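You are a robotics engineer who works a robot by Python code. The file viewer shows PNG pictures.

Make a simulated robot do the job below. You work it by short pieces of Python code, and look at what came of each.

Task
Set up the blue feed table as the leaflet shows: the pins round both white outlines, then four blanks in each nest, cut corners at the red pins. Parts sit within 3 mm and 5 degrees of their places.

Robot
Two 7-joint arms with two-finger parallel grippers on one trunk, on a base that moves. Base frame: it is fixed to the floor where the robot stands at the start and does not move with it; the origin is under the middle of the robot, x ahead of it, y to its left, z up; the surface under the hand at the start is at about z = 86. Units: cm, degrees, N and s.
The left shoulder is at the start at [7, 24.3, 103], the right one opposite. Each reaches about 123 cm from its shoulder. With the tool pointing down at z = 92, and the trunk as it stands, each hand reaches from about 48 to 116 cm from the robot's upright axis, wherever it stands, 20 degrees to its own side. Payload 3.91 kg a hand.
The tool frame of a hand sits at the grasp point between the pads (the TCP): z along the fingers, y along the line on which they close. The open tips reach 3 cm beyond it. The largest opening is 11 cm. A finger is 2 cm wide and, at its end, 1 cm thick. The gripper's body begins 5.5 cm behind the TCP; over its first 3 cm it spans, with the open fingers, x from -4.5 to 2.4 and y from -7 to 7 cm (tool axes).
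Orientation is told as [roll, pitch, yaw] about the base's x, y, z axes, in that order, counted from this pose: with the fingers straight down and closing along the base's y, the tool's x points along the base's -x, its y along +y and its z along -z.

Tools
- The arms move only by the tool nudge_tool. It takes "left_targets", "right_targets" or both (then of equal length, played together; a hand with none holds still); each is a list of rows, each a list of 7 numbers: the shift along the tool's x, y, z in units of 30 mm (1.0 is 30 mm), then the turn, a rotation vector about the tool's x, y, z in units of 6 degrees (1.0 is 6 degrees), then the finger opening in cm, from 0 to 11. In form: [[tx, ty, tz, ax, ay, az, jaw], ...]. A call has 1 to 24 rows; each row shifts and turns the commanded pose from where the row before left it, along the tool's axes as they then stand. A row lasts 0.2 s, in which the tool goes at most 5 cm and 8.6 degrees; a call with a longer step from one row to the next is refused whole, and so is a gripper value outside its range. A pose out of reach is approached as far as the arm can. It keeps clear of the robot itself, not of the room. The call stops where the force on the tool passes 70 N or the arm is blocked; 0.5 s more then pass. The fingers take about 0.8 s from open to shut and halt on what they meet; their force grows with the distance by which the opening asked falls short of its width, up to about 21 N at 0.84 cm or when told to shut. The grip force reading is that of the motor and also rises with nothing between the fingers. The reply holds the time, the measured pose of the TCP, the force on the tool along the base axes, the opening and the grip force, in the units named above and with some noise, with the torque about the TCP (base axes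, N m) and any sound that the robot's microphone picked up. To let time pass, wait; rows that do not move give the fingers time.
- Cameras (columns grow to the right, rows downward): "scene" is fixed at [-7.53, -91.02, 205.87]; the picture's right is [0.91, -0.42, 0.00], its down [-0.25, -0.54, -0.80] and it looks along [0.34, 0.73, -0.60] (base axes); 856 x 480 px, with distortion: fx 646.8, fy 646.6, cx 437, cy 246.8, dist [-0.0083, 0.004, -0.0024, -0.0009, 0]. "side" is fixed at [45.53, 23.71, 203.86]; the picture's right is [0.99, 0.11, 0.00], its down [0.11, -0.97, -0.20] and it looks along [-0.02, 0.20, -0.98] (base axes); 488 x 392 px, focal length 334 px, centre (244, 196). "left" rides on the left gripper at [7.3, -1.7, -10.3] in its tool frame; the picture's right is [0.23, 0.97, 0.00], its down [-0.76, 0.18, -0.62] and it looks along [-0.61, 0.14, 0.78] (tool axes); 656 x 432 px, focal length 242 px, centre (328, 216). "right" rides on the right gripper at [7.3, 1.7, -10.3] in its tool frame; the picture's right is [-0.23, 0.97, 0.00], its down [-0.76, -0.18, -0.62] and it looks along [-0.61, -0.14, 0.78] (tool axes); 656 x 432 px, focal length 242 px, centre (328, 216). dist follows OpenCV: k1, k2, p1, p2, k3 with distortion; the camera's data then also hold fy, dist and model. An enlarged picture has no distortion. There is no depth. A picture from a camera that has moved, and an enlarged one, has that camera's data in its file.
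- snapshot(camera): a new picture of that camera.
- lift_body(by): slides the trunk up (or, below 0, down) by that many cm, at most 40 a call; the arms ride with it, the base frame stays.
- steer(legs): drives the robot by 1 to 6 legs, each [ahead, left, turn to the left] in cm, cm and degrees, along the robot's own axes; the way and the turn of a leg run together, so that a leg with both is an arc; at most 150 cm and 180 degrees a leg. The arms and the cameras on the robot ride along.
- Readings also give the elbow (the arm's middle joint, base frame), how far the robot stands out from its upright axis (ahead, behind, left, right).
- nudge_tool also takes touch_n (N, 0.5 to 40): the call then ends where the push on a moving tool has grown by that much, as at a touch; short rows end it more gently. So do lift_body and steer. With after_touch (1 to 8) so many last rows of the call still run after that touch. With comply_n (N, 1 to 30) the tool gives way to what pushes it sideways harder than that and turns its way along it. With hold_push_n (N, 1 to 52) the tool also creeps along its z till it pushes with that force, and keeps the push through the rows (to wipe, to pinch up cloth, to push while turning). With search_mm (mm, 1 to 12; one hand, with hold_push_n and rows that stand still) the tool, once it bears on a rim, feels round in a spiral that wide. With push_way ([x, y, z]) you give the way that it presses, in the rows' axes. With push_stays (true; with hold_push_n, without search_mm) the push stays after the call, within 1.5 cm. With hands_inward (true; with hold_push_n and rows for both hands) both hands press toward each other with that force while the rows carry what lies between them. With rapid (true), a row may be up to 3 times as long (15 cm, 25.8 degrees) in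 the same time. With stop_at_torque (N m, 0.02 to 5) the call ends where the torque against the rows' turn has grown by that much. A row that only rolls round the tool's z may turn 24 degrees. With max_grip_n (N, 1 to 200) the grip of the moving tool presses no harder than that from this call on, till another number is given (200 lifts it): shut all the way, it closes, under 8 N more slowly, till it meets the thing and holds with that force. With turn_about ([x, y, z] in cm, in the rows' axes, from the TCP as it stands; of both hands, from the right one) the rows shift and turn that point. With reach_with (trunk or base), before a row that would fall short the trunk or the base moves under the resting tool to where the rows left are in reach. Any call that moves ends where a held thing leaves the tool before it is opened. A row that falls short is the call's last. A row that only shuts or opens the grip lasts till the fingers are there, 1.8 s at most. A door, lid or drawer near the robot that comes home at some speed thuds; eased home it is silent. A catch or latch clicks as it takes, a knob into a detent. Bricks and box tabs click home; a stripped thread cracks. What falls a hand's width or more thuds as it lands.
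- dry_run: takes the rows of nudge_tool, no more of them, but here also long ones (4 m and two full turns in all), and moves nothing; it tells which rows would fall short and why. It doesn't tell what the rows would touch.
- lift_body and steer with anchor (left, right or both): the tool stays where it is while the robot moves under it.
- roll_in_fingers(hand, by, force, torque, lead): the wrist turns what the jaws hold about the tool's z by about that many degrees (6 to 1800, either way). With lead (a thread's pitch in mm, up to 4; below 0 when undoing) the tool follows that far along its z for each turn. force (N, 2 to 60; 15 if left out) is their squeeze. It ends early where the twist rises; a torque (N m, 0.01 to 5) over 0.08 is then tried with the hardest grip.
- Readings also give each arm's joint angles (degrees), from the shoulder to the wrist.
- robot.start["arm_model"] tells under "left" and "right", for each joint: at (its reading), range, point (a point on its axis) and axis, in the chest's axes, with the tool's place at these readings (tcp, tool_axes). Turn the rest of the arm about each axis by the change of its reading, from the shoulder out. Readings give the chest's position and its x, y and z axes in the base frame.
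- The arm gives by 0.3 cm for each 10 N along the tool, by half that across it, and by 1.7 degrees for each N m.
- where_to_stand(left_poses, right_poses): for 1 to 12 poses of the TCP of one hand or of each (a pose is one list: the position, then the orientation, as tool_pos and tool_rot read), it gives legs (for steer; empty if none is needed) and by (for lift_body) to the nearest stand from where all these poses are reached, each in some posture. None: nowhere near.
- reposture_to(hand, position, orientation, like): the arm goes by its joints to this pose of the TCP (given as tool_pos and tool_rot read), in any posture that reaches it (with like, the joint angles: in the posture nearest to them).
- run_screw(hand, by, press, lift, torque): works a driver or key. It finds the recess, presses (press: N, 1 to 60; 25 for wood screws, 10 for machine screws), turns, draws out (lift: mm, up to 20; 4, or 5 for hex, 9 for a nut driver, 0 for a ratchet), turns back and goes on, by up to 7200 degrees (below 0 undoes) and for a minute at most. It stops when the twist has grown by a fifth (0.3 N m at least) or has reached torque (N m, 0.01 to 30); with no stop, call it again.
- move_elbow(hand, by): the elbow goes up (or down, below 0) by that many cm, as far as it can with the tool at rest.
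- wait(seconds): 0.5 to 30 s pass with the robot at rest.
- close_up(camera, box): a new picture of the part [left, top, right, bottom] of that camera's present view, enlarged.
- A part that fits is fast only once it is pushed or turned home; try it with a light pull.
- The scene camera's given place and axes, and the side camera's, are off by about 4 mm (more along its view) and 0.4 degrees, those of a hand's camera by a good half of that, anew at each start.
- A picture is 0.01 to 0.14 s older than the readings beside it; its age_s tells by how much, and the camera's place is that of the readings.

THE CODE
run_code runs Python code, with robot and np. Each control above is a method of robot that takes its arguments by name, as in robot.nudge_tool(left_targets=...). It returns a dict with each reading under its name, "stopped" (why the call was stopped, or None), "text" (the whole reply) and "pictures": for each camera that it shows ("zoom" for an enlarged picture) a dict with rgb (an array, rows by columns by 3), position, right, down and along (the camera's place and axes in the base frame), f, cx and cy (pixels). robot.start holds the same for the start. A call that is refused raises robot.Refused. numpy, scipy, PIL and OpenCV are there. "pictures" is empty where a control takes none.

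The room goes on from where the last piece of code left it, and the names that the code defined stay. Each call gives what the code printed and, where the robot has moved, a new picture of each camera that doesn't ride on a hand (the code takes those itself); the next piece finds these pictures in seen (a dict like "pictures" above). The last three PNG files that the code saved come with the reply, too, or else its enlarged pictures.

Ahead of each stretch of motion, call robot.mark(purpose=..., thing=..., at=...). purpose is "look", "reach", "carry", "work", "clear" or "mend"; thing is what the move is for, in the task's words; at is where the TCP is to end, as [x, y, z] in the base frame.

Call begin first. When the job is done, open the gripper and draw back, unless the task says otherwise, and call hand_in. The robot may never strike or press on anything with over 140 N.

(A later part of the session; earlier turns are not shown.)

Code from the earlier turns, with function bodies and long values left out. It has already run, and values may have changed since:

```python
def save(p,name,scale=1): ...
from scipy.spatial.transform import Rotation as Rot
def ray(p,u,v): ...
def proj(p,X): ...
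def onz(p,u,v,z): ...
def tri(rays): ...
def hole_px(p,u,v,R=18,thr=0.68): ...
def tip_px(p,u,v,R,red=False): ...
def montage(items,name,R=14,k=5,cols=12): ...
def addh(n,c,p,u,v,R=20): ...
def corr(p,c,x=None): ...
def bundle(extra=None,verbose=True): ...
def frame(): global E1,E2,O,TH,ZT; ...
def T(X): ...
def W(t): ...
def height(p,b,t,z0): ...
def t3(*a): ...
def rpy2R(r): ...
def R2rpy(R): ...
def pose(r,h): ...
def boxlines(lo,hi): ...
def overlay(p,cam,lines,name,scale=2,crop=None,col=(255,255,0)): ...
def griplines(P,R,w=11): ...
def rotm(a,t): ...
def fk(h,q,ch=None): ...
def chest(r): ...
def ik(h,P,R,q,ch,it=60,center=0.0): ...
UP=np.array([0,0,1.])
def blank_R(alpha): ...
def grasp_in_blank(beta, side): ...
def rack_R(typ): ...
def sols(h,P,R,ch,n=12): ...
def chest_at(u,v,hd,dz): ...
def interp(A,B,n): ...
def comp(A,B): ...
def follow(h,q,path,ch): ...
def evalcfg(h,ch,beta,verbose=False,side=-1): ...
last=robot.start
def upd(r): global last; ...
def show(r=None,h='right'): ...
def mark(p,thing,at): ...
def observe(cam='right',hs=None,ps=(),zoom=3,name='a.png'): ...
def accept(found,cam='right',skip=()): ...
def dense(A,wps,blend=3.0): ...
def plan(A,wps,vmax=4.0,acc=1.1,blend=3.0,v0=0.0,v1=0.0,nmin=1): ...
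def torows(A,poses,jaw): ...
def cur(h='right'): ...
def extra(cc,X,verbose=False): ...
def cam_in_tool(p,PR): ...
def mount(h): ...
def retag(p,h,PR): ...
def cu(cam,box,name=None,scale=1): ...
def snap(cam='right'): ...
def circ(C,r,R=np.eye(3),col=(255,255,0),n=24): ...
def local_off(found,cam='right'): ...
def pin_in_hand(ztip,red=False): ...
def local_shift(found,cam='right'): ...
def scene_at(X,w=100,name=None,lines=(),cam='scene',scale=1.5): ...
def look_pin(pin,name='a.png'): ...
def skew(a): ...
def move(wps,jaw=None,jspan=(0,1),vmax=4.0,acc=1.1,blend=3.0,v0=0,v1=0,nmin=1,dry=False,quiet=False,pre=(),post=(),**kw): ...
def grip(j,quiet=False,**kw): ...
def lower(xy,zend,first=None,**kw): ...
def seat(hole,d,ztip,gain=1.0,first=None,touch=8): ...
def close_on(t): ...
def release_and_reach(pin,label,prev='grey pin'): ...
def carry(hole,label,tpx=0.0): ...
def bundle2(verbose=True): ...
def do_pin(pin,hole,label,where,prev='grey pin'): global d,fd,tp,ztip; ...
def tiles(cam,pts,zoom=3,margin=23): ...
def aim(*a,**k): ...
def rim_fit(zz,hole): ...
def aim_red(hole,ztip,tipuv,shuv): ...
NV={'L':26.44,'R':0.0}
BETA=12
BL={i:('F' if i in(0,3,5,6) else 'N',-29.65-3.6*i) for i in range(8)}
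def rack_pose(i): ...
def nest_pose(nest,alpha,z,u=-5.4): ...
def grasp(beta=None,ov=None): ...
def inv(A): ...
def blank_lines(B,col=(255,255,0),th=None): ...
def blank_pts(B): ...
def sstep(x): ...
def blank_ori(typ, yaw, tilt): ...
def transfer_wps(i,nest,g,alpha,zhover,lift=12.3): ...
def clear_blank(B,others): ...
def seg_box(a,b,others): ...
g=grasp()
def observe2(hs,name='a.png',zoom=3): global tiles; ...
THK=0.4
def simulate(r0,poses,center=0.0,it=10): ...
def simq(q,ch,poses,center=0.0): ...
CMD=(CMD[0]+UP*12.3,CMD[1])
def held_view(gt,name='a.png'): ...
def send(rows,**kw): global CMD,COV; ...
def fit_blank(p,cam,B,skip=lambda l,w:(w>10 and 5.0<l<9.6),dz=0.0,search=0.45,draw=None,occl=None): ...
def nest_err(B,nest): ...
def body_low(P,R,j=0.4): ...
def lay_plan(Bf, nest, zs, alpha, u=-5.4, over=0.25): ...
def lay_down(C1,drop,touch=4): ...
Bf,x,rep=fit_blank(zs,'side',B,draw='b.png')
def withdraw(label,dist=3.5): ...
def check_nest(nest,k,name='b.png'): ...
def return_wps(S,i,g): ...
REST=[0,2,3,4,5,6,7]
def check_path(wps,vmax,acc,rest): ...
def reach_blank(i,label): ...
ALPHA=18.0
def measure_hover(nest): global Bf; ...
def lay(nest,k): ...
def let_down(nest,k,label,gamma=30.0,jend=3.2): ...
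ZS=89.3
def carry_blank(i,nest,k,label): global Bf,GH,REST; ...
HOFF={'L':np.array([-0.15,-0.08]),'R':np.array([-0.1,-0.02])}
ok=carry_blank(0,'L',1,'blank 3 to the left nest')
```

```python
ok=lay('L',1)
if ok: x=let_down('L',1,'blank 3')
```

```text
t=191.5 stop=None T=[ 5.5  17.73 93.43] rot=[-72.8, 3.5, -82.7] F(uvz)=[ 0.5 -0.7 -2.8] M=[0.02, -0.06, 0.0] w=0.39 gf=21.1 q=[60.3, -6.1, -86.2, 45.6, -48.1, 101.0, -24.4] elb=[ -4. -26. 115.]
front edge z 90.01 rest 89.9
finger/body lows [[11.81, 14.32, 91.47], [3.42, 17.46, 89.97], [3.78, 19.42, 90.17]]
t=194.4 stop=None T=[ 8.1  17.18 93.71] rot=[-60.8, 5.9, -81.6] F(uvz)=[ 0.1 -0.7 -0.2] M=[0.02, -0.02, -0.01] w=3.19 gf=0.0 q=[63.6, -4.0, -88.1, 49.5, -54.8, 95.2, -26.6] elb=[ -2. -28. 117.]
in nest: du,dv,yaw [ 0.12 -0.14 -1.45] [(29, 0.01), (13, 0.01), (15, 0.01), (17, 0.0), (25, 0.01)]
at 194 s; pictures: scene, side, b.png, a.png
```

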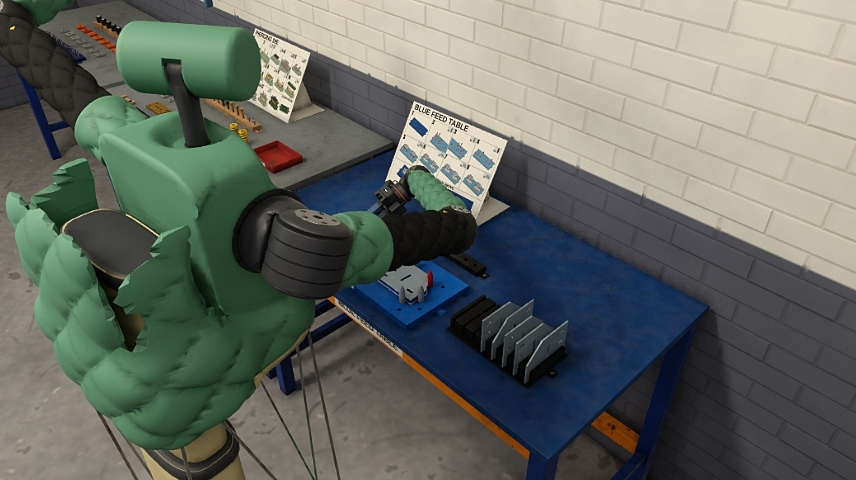

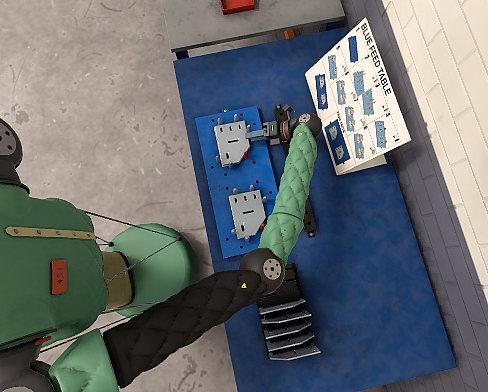

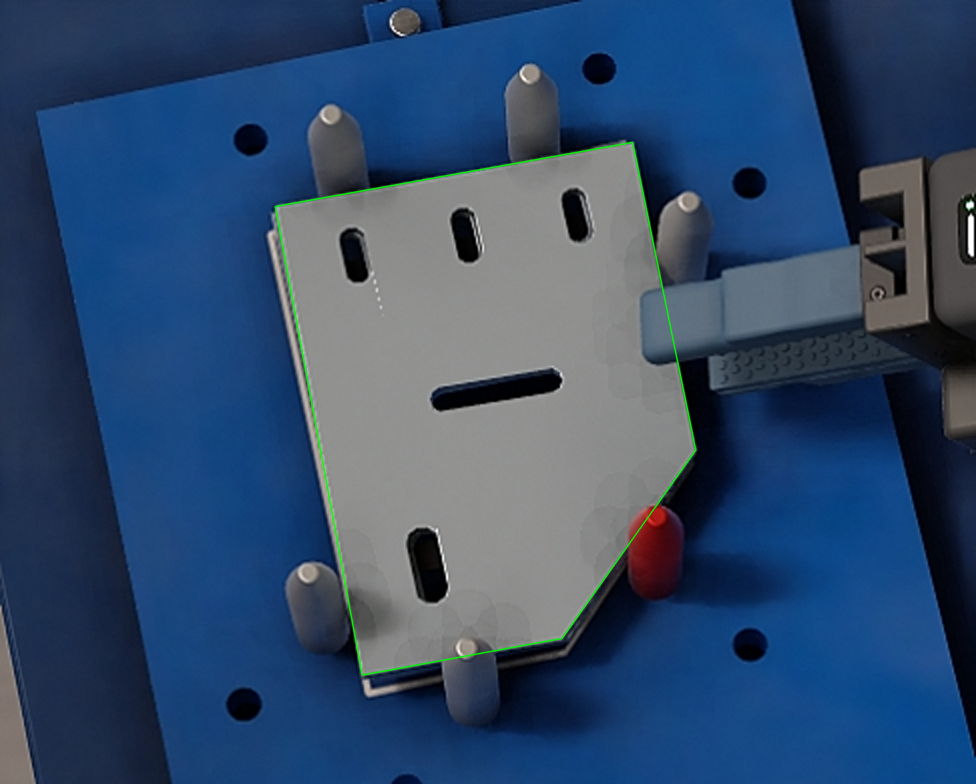

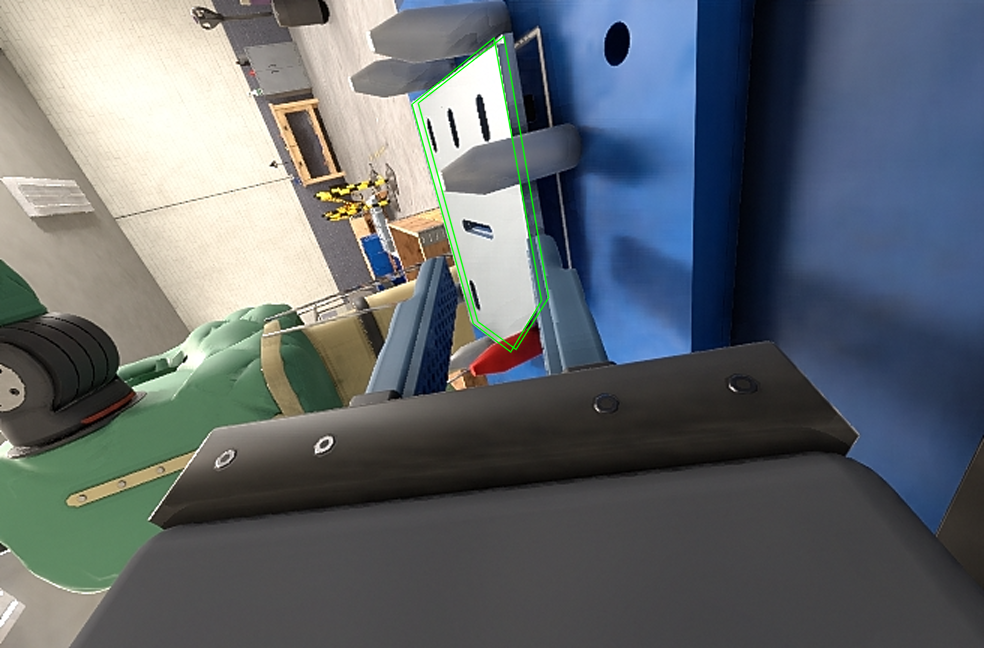

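```python
def let_down(nest,k,label,gamma=37.0,jend=3.2):
    P,R=CMD; Pm,Rm=cur(); zerr=np.clip((Pm-P)[2],-0.25,0.25)*0.6
    zc=(GH[0][1]-11)/np.cos(np.radians(BETA)); ov=3-zc
    C0=P+R@np.array([0,0.2,zc]); a0=np.degrees(np.arcsin((R@GH[1].T)[2,1]))
    zs=ZS+THK*k; qz=zs+np.cos(np.radians(gamma))+0.35; cz=qz+ov*np.sin(np.radians(gamma))*0.98-zerr
    h0=C0[2]+zerr-zs; ps=[];js=[]
    for s in(0.12,0.38,0.66,0.89,1.0):
        j=1.3+(jend-1.3)*s; z=(C0[2]-0.43)+(cz-(C0[2]-0.43))*s; h=z+zerr-zs
        C=np.array([*(C0+E1*(np.sqrt(121-h*h)-np.sqrt(121-h0*h0)-0.08*s))[:2],z])
        Rs=Rot.from_rotvec(-E2*np.radians((gamma-a0)*s)).as_matrix()@R
        ps.append((C-Rs@np.array([0,j/2,zc]),Rs)); js.append(j)
    Pe=ps[-1][0]; L=ov*np.cos(np.radians(gamma))+1.2
    for x in(0.13,0.33,0.55,0.76,0.92,1.0): ps.append((Pe+E1*L*x,Rs)); js.append(jend)
    print('finger/body lows',body_low(*ps[4],jend)[[0,4,5]].round(2).tolist(),'stack top',zs)
    mark('clear',label,ps[-1][0])
    r=send([[0,0,0,0,0,0,1.3]]+torows(CMD,ps,js)); show(r)
    s=[l for l in r['text'].split('\n') if not l.startswith(('left','right','chest','trunk','robot','stands','clock'))]
    if s: print(s)
    x=check_nest(nest,k); pr=snap(); overlay(pr,'right',blank_lines(nest_pose(nest,0,ZS+THK*k+.2,-5.5),(0,255,0)),'a.png',1.5)
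    return x
ok=reach_blank(3,'blank 4 for the right nest')
if ok: ok=carry_blank(3,'R',1,'blank 4 to the right nest')
```

```text
22 rows
joint margin 20, arm axis to rack 19.7; every row is in reach
t=199.4 stop=None T=[  4.32 -40.55  97.88] rot=[-0.1, 11.9, 18.6] F(uvz)=[0.3 0.6 0.2] M=[-0.01, 0.02, 0.01] w=2.13 gf=0.1 q=[74.0, 59.8, -98.7, 115.7, -96.9, 78.6, -117.4] elb=[-16. -82. 132.]
   track err (array([ 0.11, -0.1 ,  0.09]), array([-0.06, -0.13, -0.08]))
landing [ 0.11 -0.1   0.09]
t=200.4 stop=None T=[  4.3  -40.51  97.87] rot=[-0.1, 11.9, 18.7] F(uvz)=[-0.3  0.   0.2] M=[-0.03, 0.27, 0.04] w=0.39 gf=20.6 q=[74.0, 59.8, -98.7, 115.7, -96.9, 78.6, -117.5] elb=[-16. -82. 132.]
grip in blank [ 7.77 11.55  0.  ]
at the lay pose: forearm axis to rack 15.0 elbow [ -1. -53. 118.]
22 rows
joint margin 19, arm axis to rack 17.9; every row is in reach
t=205.3 stop=None T=[ 5.67 -8.85 98.36] rot=[-71.9, 3.8, -82.5] F(uvz)=[ 1.  -0.4 -4.4] M=[0.06, -0.24, 0.0] w=0.39 gf=21.3 q=[67.6, 24.1, -95.5, 79.4, -39.5, 95.6, -25.1] elb=[ -1. -55. 121.]
   track err (array([ 0.17, -0.13, -0.15]), array([ 0.27, -0.73,  0.2 ]))
fit [ 0.03  0.07 -0.17] [(35, -0.01), (13, -0.0), (15, -0.02), (12, -0.04), (25, -0.01)]
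front u, v err, z, yaw, tilt, roll: [-5.24 -0.1  94.7   0.02 18.48 -0.02]
at 205 s; pictures: scene, side, b.png, a.png
```

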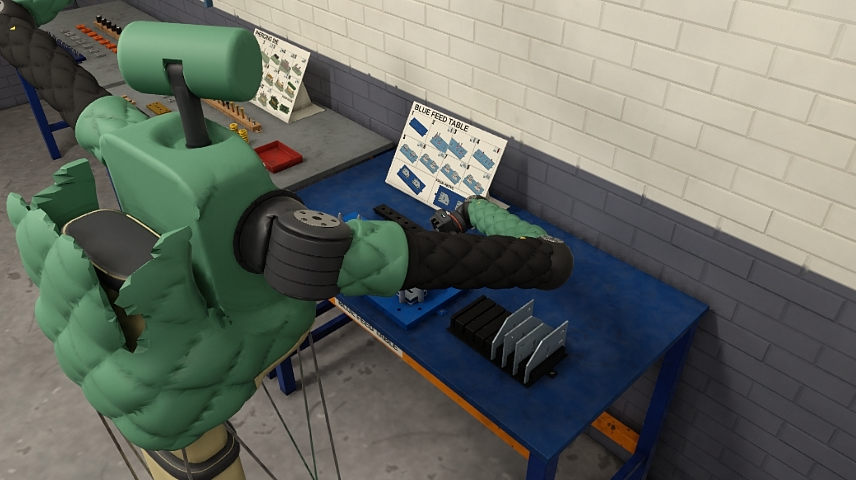

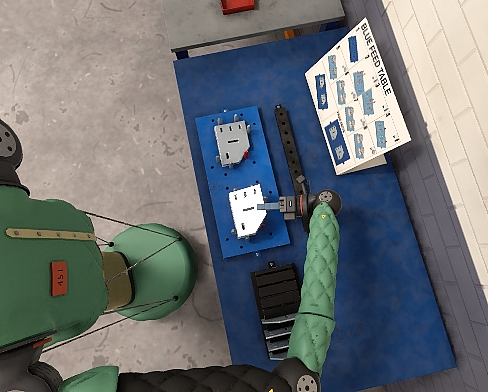

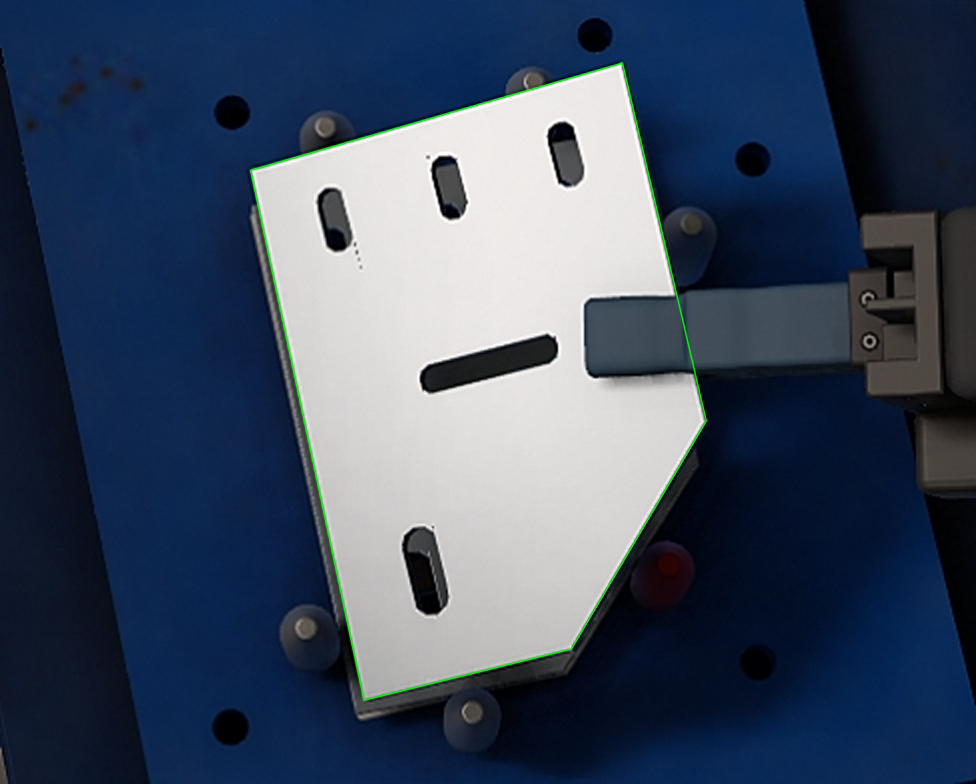

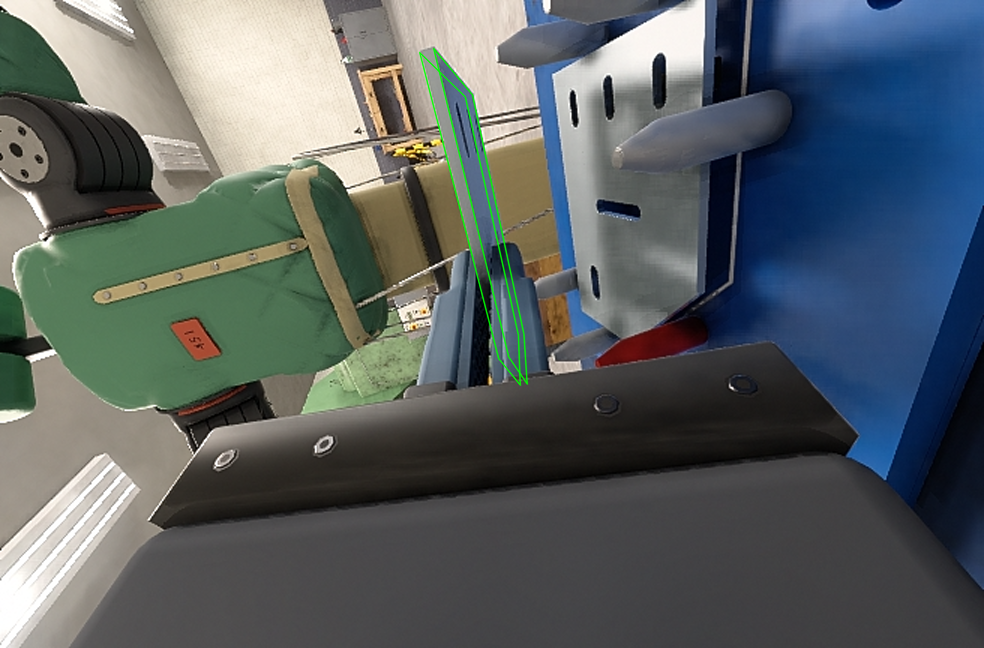

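```python
def lay(nest,k):
    zs=ZS+THK*k
    e=nest_err(Bf,nest); C1,drop=lay_plan(Bf,nest,zs,e[4] if abs(e[4]-ALPHA)<0.8 else ALPHA,u=-5.46,over=0.05)
    r=lay_down(C1,drop,touch=4)
    B=comp(cur(),inv(GH)); z=nest_err(B,nest)[2]; print('front edge z',round(z,2),'rest',round(zs+THK/2,2))
    zs_=scene_at(W([0,NV[nest]-8.4,91]),81,None,cam='side'); B2,x,rep=fit_blank(zs_,'side',B); print('before release',nest_err(B2,nest).round(2))
    return z<zs+THK/2+0.4
ok=lay('R',1)
if ok: x=let_down('R',1,'blank 4')
```

```text
t=208.8 stop=None T=[ 5.34 -8.53 93.61] rot=[-72.5, 3.6, -82.5] F(uvz)=[ 0.7  0.2 -4.1] M=[0.08, -0.25, -0.01] w=0.39 gf=21.2 q=[64.8, 22.3, -96.2, 75.2, -41.3, 96.1, -27.9] elb=[ -1. -53. 119.]
front edge z 90.07 rest 89.9
before release [-5.55  0.02 90.07  0.08 17.85  0.06]
finger/body lows [[11.71, -12.11, 92.47], [3.56, -8.97, 89.96], [3.89, -7.02, 90.21]] stack top 89.7
t=212.0 stop=None T=[ 7.64 -8.46 93.92] rot=[-53.8, 7.4, -80.8] F(uvz)=[ 0.6 -0.2 -0.4] M=[0.0, -0.02, -0.01] w=3.22 gf=0.1 q=[69.5, 24.4, -97.9, 81.0, -53.6, 85.6, -29.4] elb=[ -0. -55. 123.]
in nest: du,dv,yaw [0.12 0.01 0.55] [(24, 0.01), (12, 0.01), (15, 0.0), (19, -0.0), (25, 0.01)]
at 212 s; pictures: scene, side, b.png, a.png
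```

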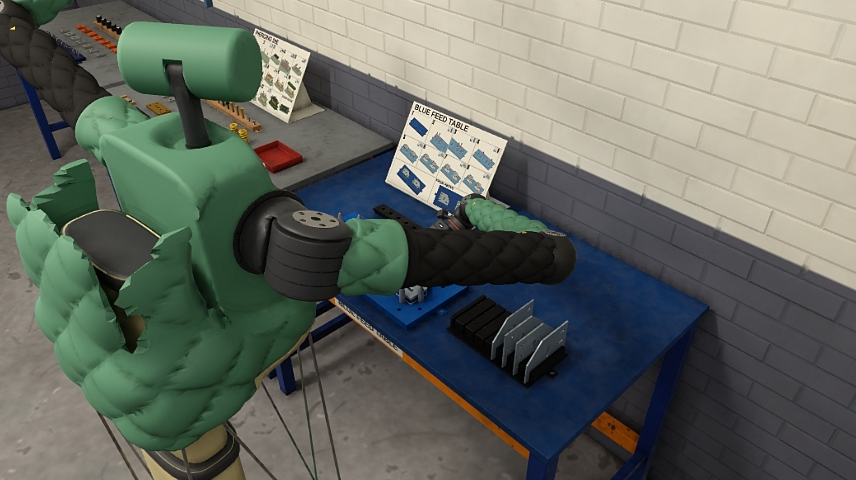

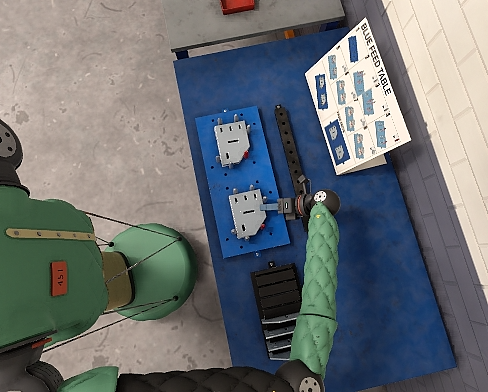

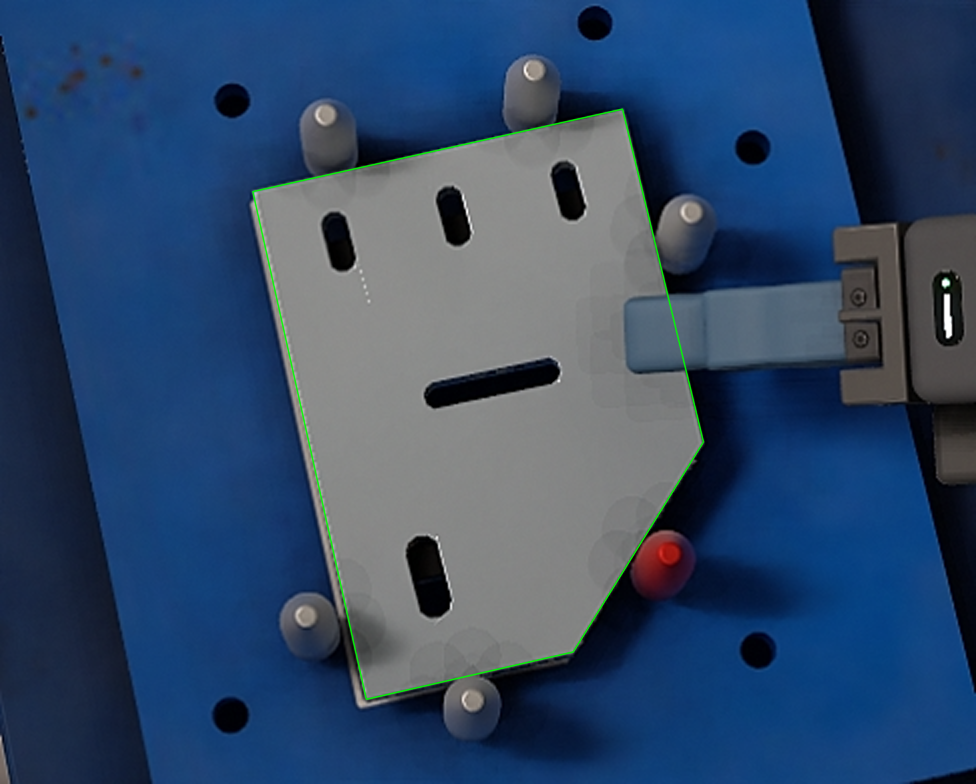

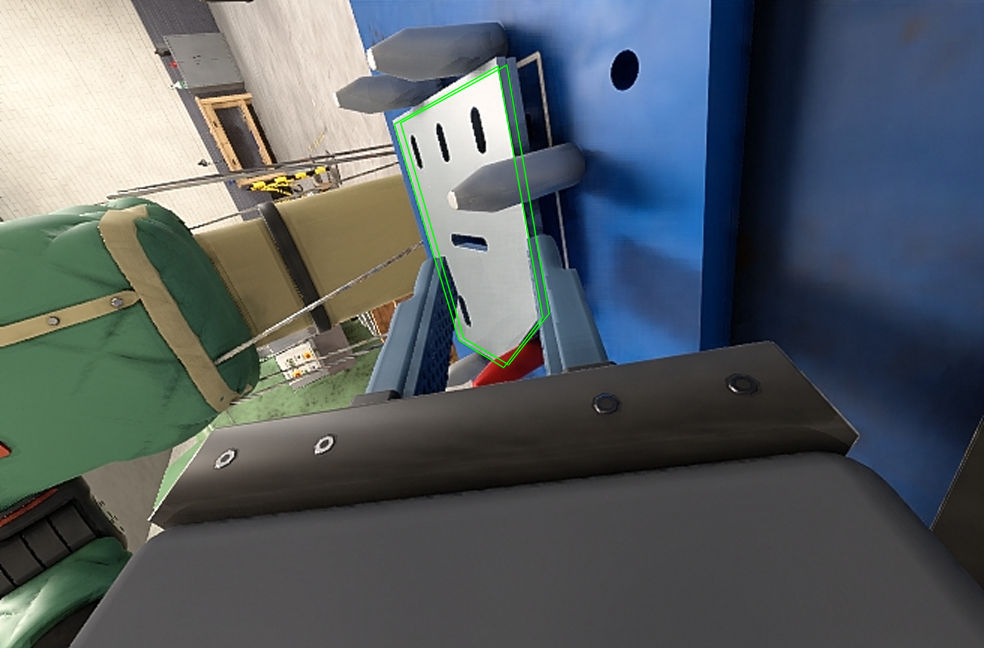

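```python
ok=reach_blank(4,'blank 5 for the left nest')
if ok: ok=carry_blank(4,'L',2,'blank 5 to the left nest')
```

```text
20 rows
joint margin 15, arm axis to rack 19.6; every row is in reach
t=217.0 stop=None T=[  3.72 -44.22  97.65] rot=[0.0, 12.0, -161.3] F(uvz)=[-0.   0.5 -1.3] M=[0.02, -0.02, 0.0] w=2.15 gf=0.1 q=[79.2, 66.8, -108.9, 125.4, -123.8, 65.5, 73.9] elb=[-20. -86. 135.]
   track err (array([-0.08, -0.17, -0.14]), array([ 0., -0., -0.]))
landing [-0.08 -0.17 -0.14]
t=217.8 stop=None T=[  3.75 -44.18  97.66] rot=[0.1, 12.0, -161.3] F(uvz)=[-0.1  0.1 -0.1] M=[0.04, -0.04, 0.01] w=0.39 gf=20.6 q=[79.2, 66.7, -108.8, 125.3, -123.7, 65.6, 73.9] elb=[-21. -86. 135.]
grip in blank [ 7.83 11.4   0.  ]
at the lay pose: forearm axis to rack 28.7 elbow [ -3. -26. 117.]
23 rows
joint margin 13, arm axis to rack 20.1; every row is in reach
t=222.9 stop=None T=[ 5.38 17.78 98.39] rot=[-72.2, 3.9, -82.8] F(uvz)=[ 0.3  0.8 -4.9] M=[0.05, -0.24, -0.02] w=0.42 gf=21.1 q=[65.0, -3.1, -90.3, 52.9, -41.7, 97.1, -21.7] elb=[ -1. -29. 118.]
   track err (array([ 0.07,  0.18, -0.08]), array([ 0.33, -0.42, -0.09]))
fit [ 0.2  -0.18 -0.02] [(35, -0.01), (13, 0.0), (15, -0.01), (12, -0.02), (25, -0.01)]
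front u, v err, z, yaw, tilt, roll: [-5.25 -0.05 94.83 -0.1  18.21 -0.18]
at 223 s; pictures: scene, side, b.png, a.png
```

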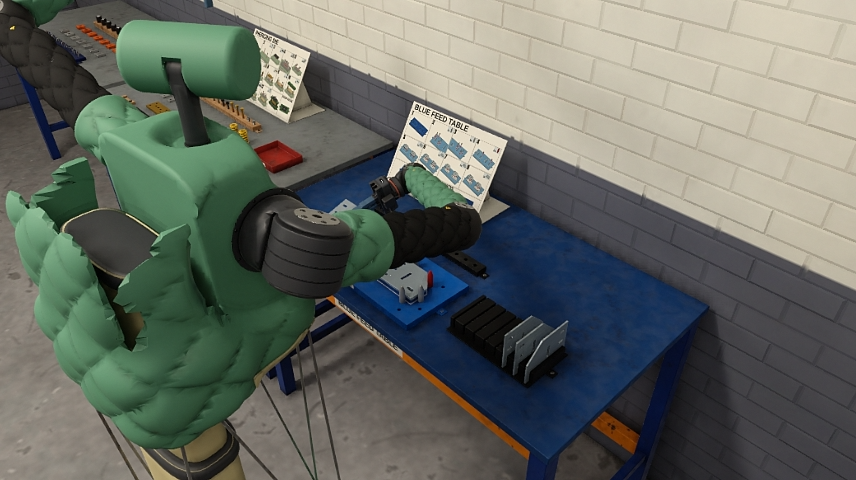

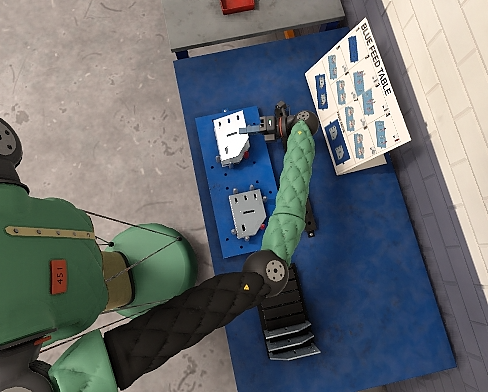

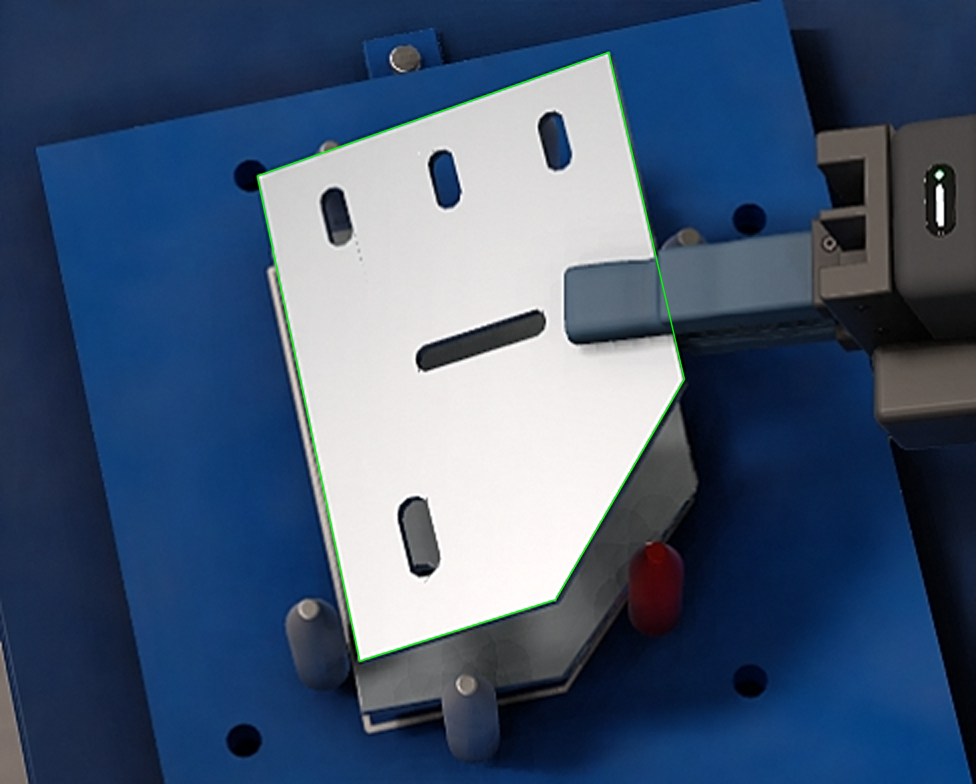

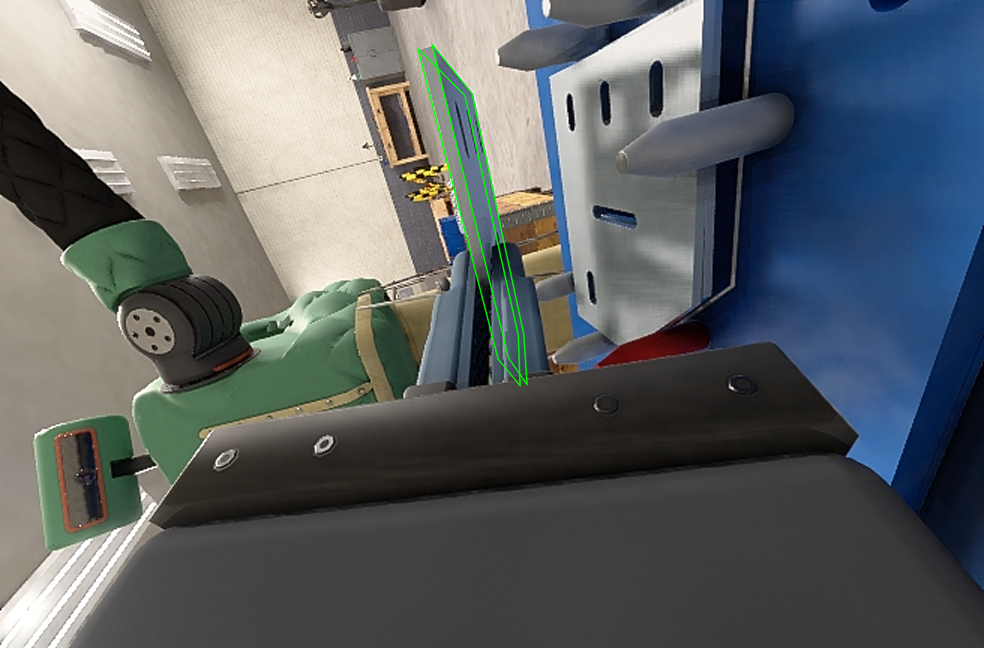

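```python
ok=lay('L',2)
if ok: x=let_down('L',2,'blank 5',gamma=40.0)
```

```text
t=225.4 stop=None T=[ 5.24 17.68 93.83] rot=[-72.9, 3.6, -82.8] F(uvz)=[ 0.2  0.5 -1.7] M=[-0.02, 0.03, -0.02] w=0.42 gf=20.8 q=[62.5, -5.4, -91.2, 47.1, -43.1, 98.6, -25.4] elb=[ -3. -27. 116.]
front edge z 90.41 rest 90.3
before release [-5.44 -0.07 90.41 -0.09 17.46 -0.02]
finger/body lows [[11.46, 14.19, 93.3], [3.45, 17.31, 90.36], [3.76, 19.27, 90.62]] stack top 90.1
t=229.2 stop=None T=[ 7.45 17.79 94.3 ] rot=[-50.7, 7.4, -80.5] F(uvz)=[-0.3  0.4  0.6] M=[-0.02, 0.0, -0.03] w=3.2 gf=0.1 q=[68.4, -1.9, -95.0, 57.3, -55.8, 85.3, -25.6] elb=[ -0. -30. 121.]
in nest: du,dv,yaw [-0.02 -0.15  1.09] [(34, 0.03), (12, 0.03), (15, 0.01), (17, 0.02), (25, 0.01)]
at 229 s; pictures: scene, side, b.png, a.png
```

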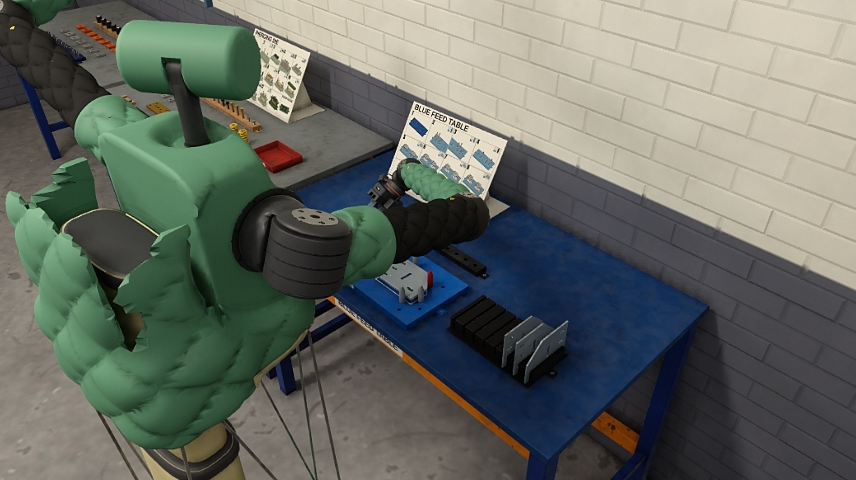

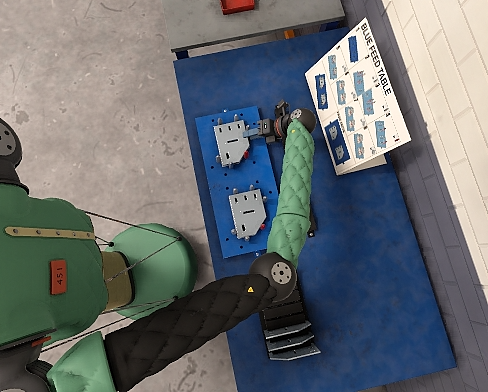

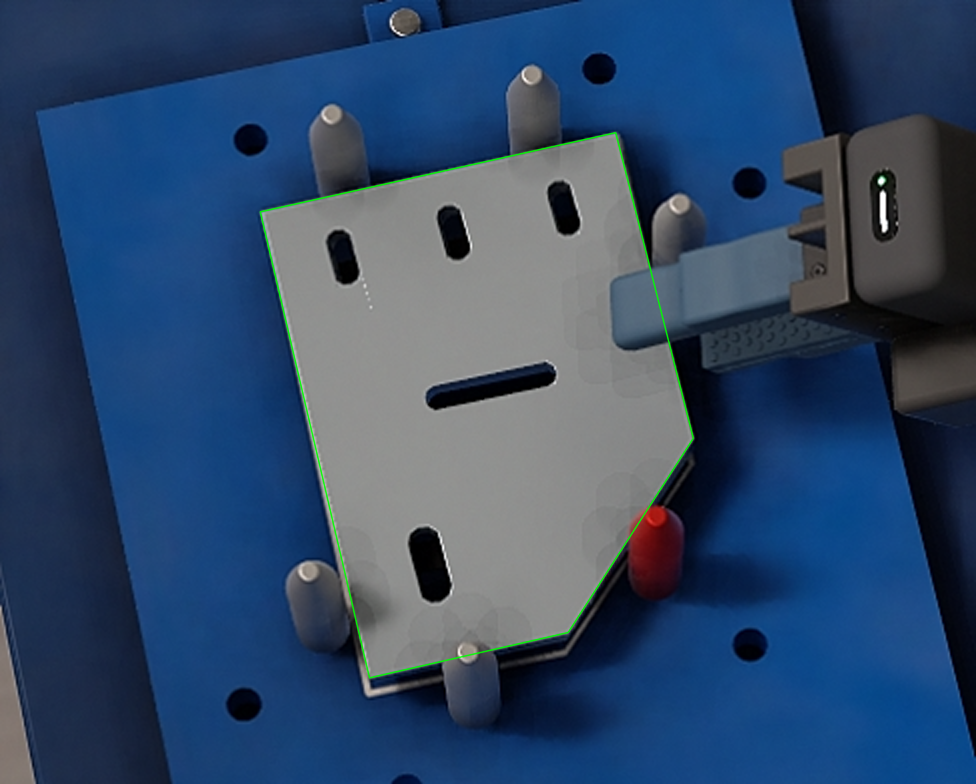

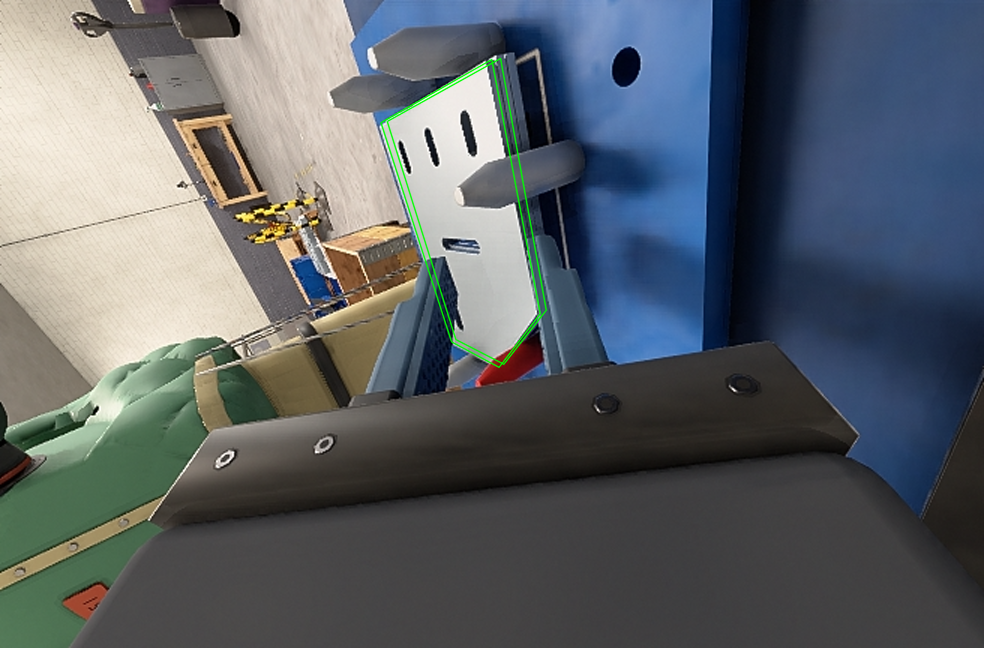

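```python
HOFF={'L':np.array([-0.25,-0.04]),'R':np.array([-0.2,0.03])}
ok=reach_blank(5,'blank 6 for the right nest')
if ok: ok=carry_blank(5,'R',2,'blank 6 to the right nest')
```

```text
22 rows
joint margin 22, arm axis to rack 19.8; every row is in reach
t=234.6 stop=None T=[  4.3  -47.65  97.69] rot=[-0.1, 11.9, 18.4] F(uvz)=[-0.1 -0.2 -0.8] M=[0.03, 0.0, -0.01] w=2.09 gf=0.0 q=[82.1, 65.4, -108.7, 115.3, -94.4, 74.6, -123.9] elb=[-19. -86. 136.]
   track err (array([ 0.1,  0. , -0.1]), array([-0.06, -0.13, -0.28]))
landing [ 0.1  0.  -0.1]
t=235.2 stop=None T=[  4.32 -47.6   97.69] rot=[-0.1, 12.0, 18.6] F(uvz)=[ 0.   1.  -0.2] M=[0.01, 0.01, 0.12] w=0.38 gf=20.9 q=[82.1, 65.3, -108.7, 115.2, -94.4, 74.6, -124.0] elb=[-19. -86. 136.]
grip in blank [ 7.77 11.42  0.  ]
at the lay pose: forearm axis to rack 20.7 elbow [  1. -52. 122.]
22 rows
joint margin 22, arm axis to rack 20.1; every row is in reach
t=240.5 stop=None T=[ 5.41 -8.57 98.24] rot=[-72.5, 3.7, -82.5] F(uvz)=[ 0.   0.3 -4.1] M=[0.06, -0.26, -0.05] w=0.4 gf=21.4 q=[72.3, 23.3, -103.2, 79.4, -33.9, 92.9, -28.8] elb=[  1. -54. 124.]
   track err (array([ 0.13,  0.1 , -0.23]), array([ 0.1 , -0.15,  0.23]))
fit [ 0.04 -0.17 -0.03] [(35, -0.01), (13, -0.01), (15, -0.02), (12, -0.03), (25, -0.01)]
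front u, v err, z, yaw, tilt, roll: [-5.43 -0.08 94.73  0.21 17.87 -0.04]
at 240 s; pictures: scene, side, b.png, a.png
```

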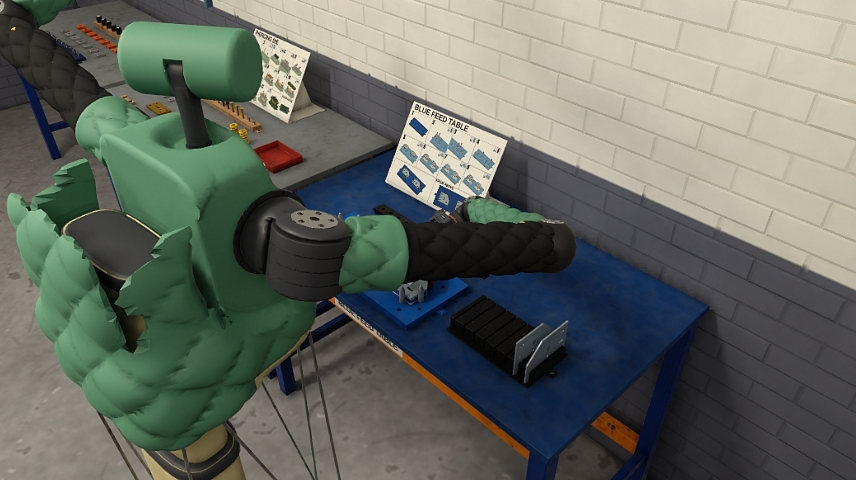

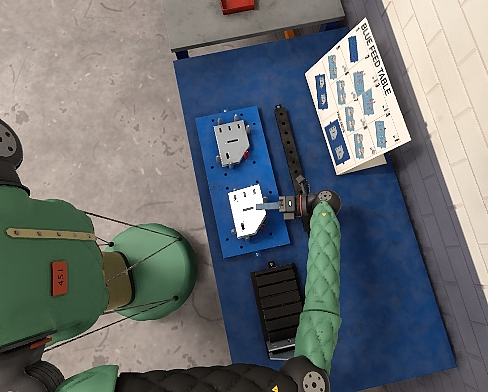

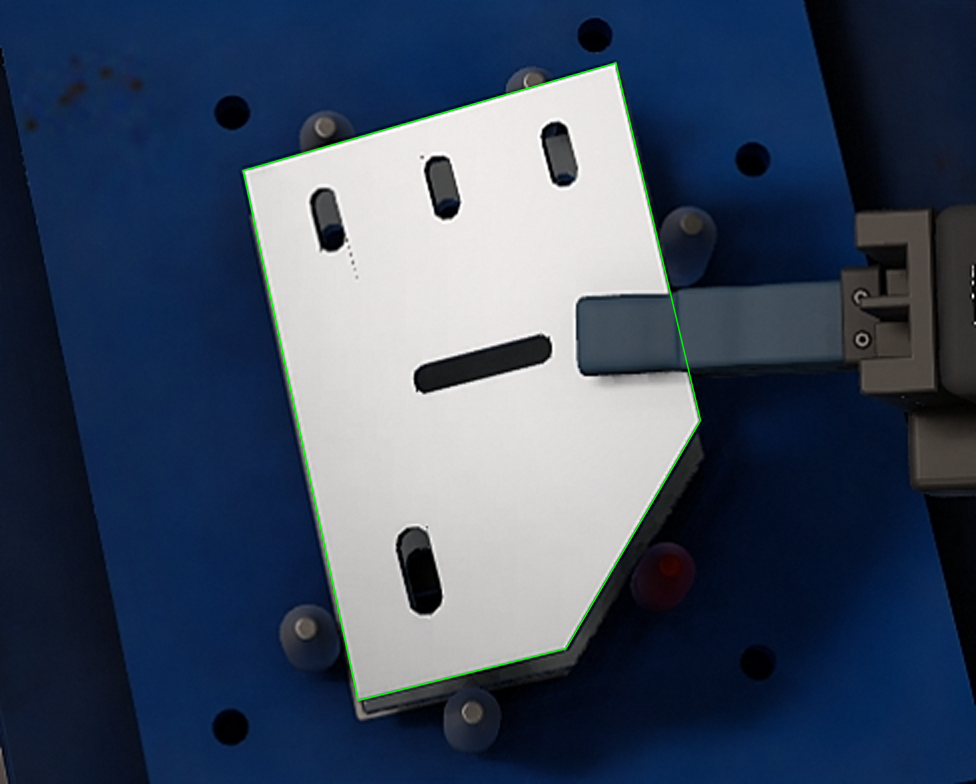

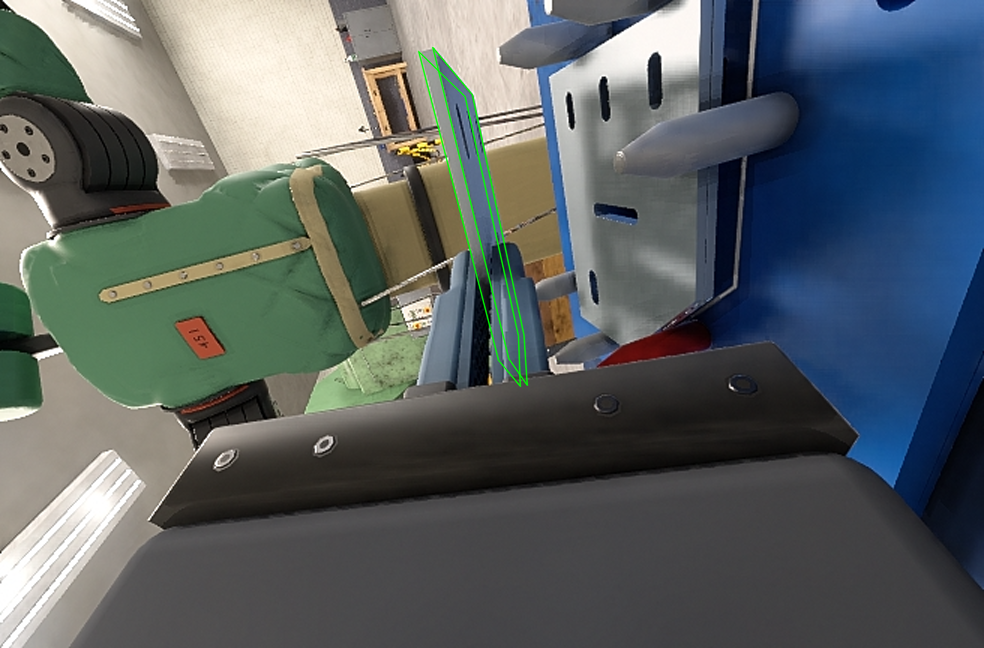

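```python
ok=lay('R',2)
if ok: x=let_down('R',2,'blank 6',gamma=39.0)
```

```text
t=243.0 stop=None T=[ 5.26 -8.75 93.95] rot=[-72.5, 3.4, -83.1] F(uvz)=[ 0.1  0.3 -4.3] M=[0.09, -0.24, -0.03] w=0.4 gf=20.4 q=[69.5, 22.0, -103.6, 75.8, -35.7, 92.8, -31.0] elb=[  0. -53. 122.]
front edge z 90.45 rest 90.3
before release [-5.5  -0.02 90.45 -0.29 17.82  0.25]
finger/body lows [[11.64, -12.14, 93.14], [3.59, -8.97, 90.35], [3.92, -7.02, 90.61]] stack top 90.1
t=246.0 stop=None T=[ 7.55 -8.69 94.34] rot=[-51.4, 7.6, -80.7] F(uvz)=[ 0.5  0.3 -0.6] M=[0.01, 0.01, 0.01] w=3.2 gf=0.1 q=[75.3, 24.1, -106.0, 82.6, -49.2, 79.9, -31.8] elb=[  1. -54. 127.]
in nest: du,dv,yaw [-0.24  0.01  1.06] [(35, 0.0), (13, 0.0), (15, 0.01), (19, -0.0), (25, 0.01)]
at 246 s; pictures: scene, side, b.png, a.png
```

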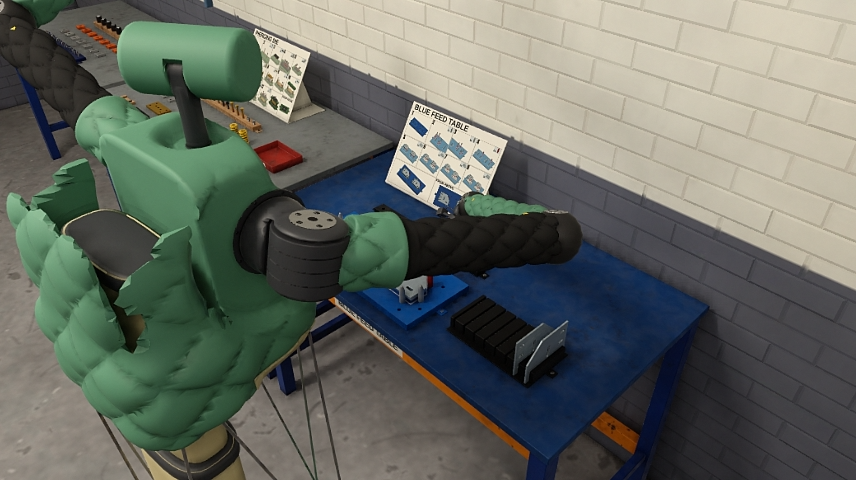

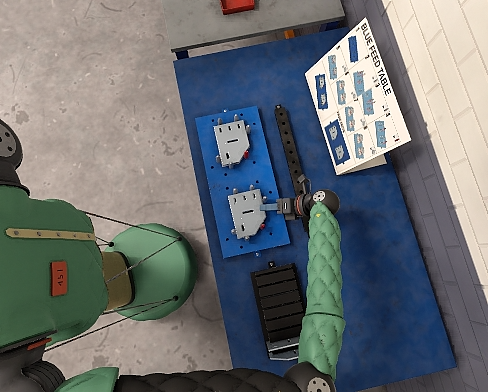

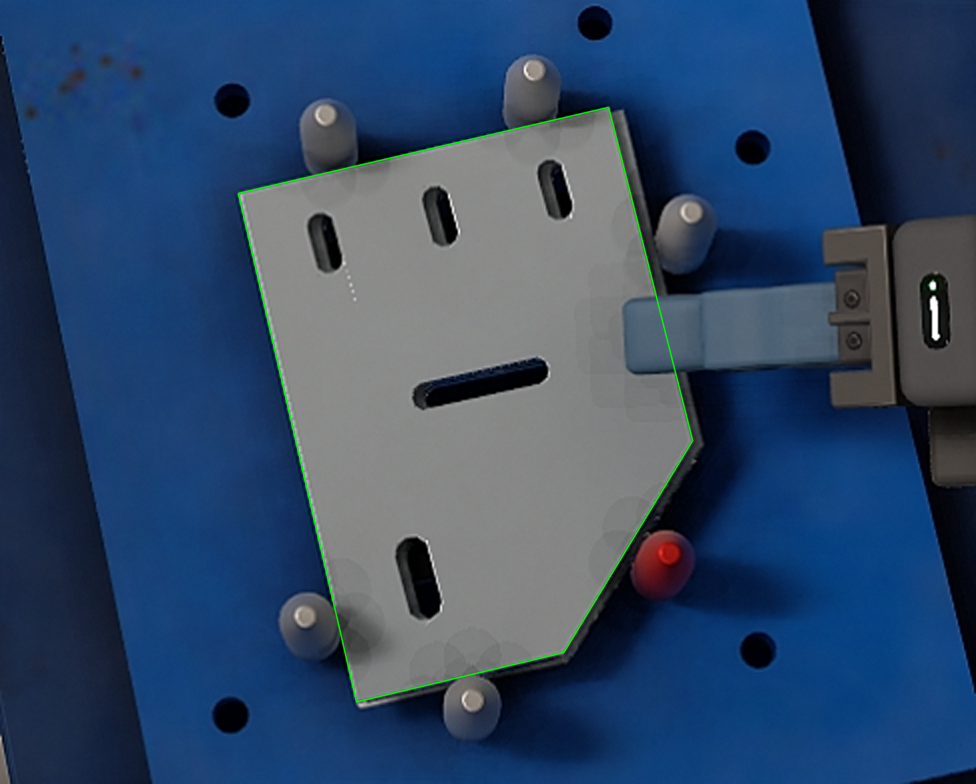

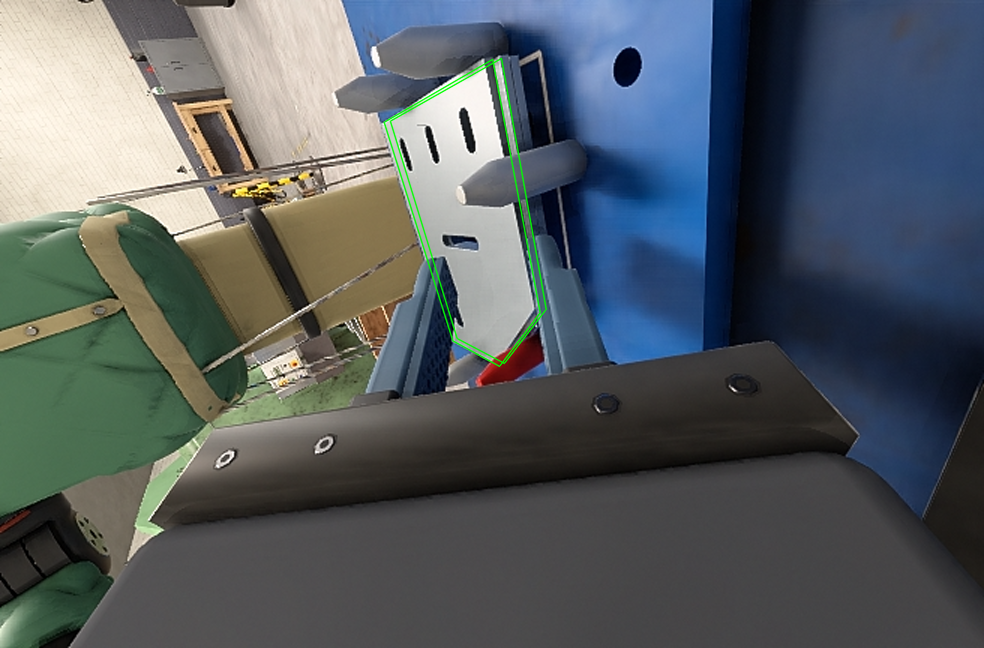

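```python
HOFF={'L':np.array([-0.22,-0.02]),'R':np.array([-0.18,0.08])}
ok=reach_blank(6,'blank 7 for the left nest')
if ok: ok=carry_blank(6,'L',3,'blank 7 to the left nest')
```

```text
20 rows
joint margin 26, arm axis to rack 19.6; every row is in reach
t=251.0 stop=None T=[  4.32 -51.24  97.74] rot=[-0.2, 12.0, 18.6] F(uvz)=[-0.2  0.1  0.5] M=[-0.04, -0.01, 0.03] w=2.13 gf=0.0 q=[88.6, 67.5, -116.4, 114.6, -92.8, 72.1, -127.6] elb=[-21. -87. 138.]
   track err (array([ 0.11,  0.01, -0.05]), array([-0.19, -0.06, -0.06]))
landing [ 0.11  0.01 -0.05]
t=251.8 stop=None T=[  4.26 -51.34  97.77] rot=[-0.2, 12.0, 18.7] F(uvz)=[0.7 0.6 0. ] M=[0.03, 0.03, 0.07] w=0.39 gf=21.4 q=[88.6, 67.4, -116.4, 114.6, -92.7, 72.1, -127.7] elb=[-20. -87. 138.]
grip in blank [ 7.76 11.47  0.  ]
at the lay pose: forearm axis to rack 36.9 elbow [ -1. -25. 120.]
24 rows
joint margin 18, arm axis to rack 20.2; every row is in reach
t=257.9 stop=None T=[ 5.29 17.61 98.35] rot=[-72.4, 3.5, -82.8] F(uvz)=[-0.5  0.2 -4.6] M=[0.06, -0.24, -0.02] w=0.39 gf=21.2 q=[71.1, -3.8, -102.5, 53.1, -29.6, 93.5, -26.5] elb=[  0. -28. 123.]
   track err (array([-0.02, -0.12, -0.14]), array([-0.09, -0.28, -0.07]))
fit [0.3  0.06 0.14] [(35, -0.01), (13, 0.01), (15, -0.01), (12, -0.01), (25, -0.0)]
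front u, v err, z, yaw, tilt, roll: [-5.32 -0.09 94.82  0.07 17.93  0.17]
at 258 s; pictures: scene, side, b.png, a.png
```

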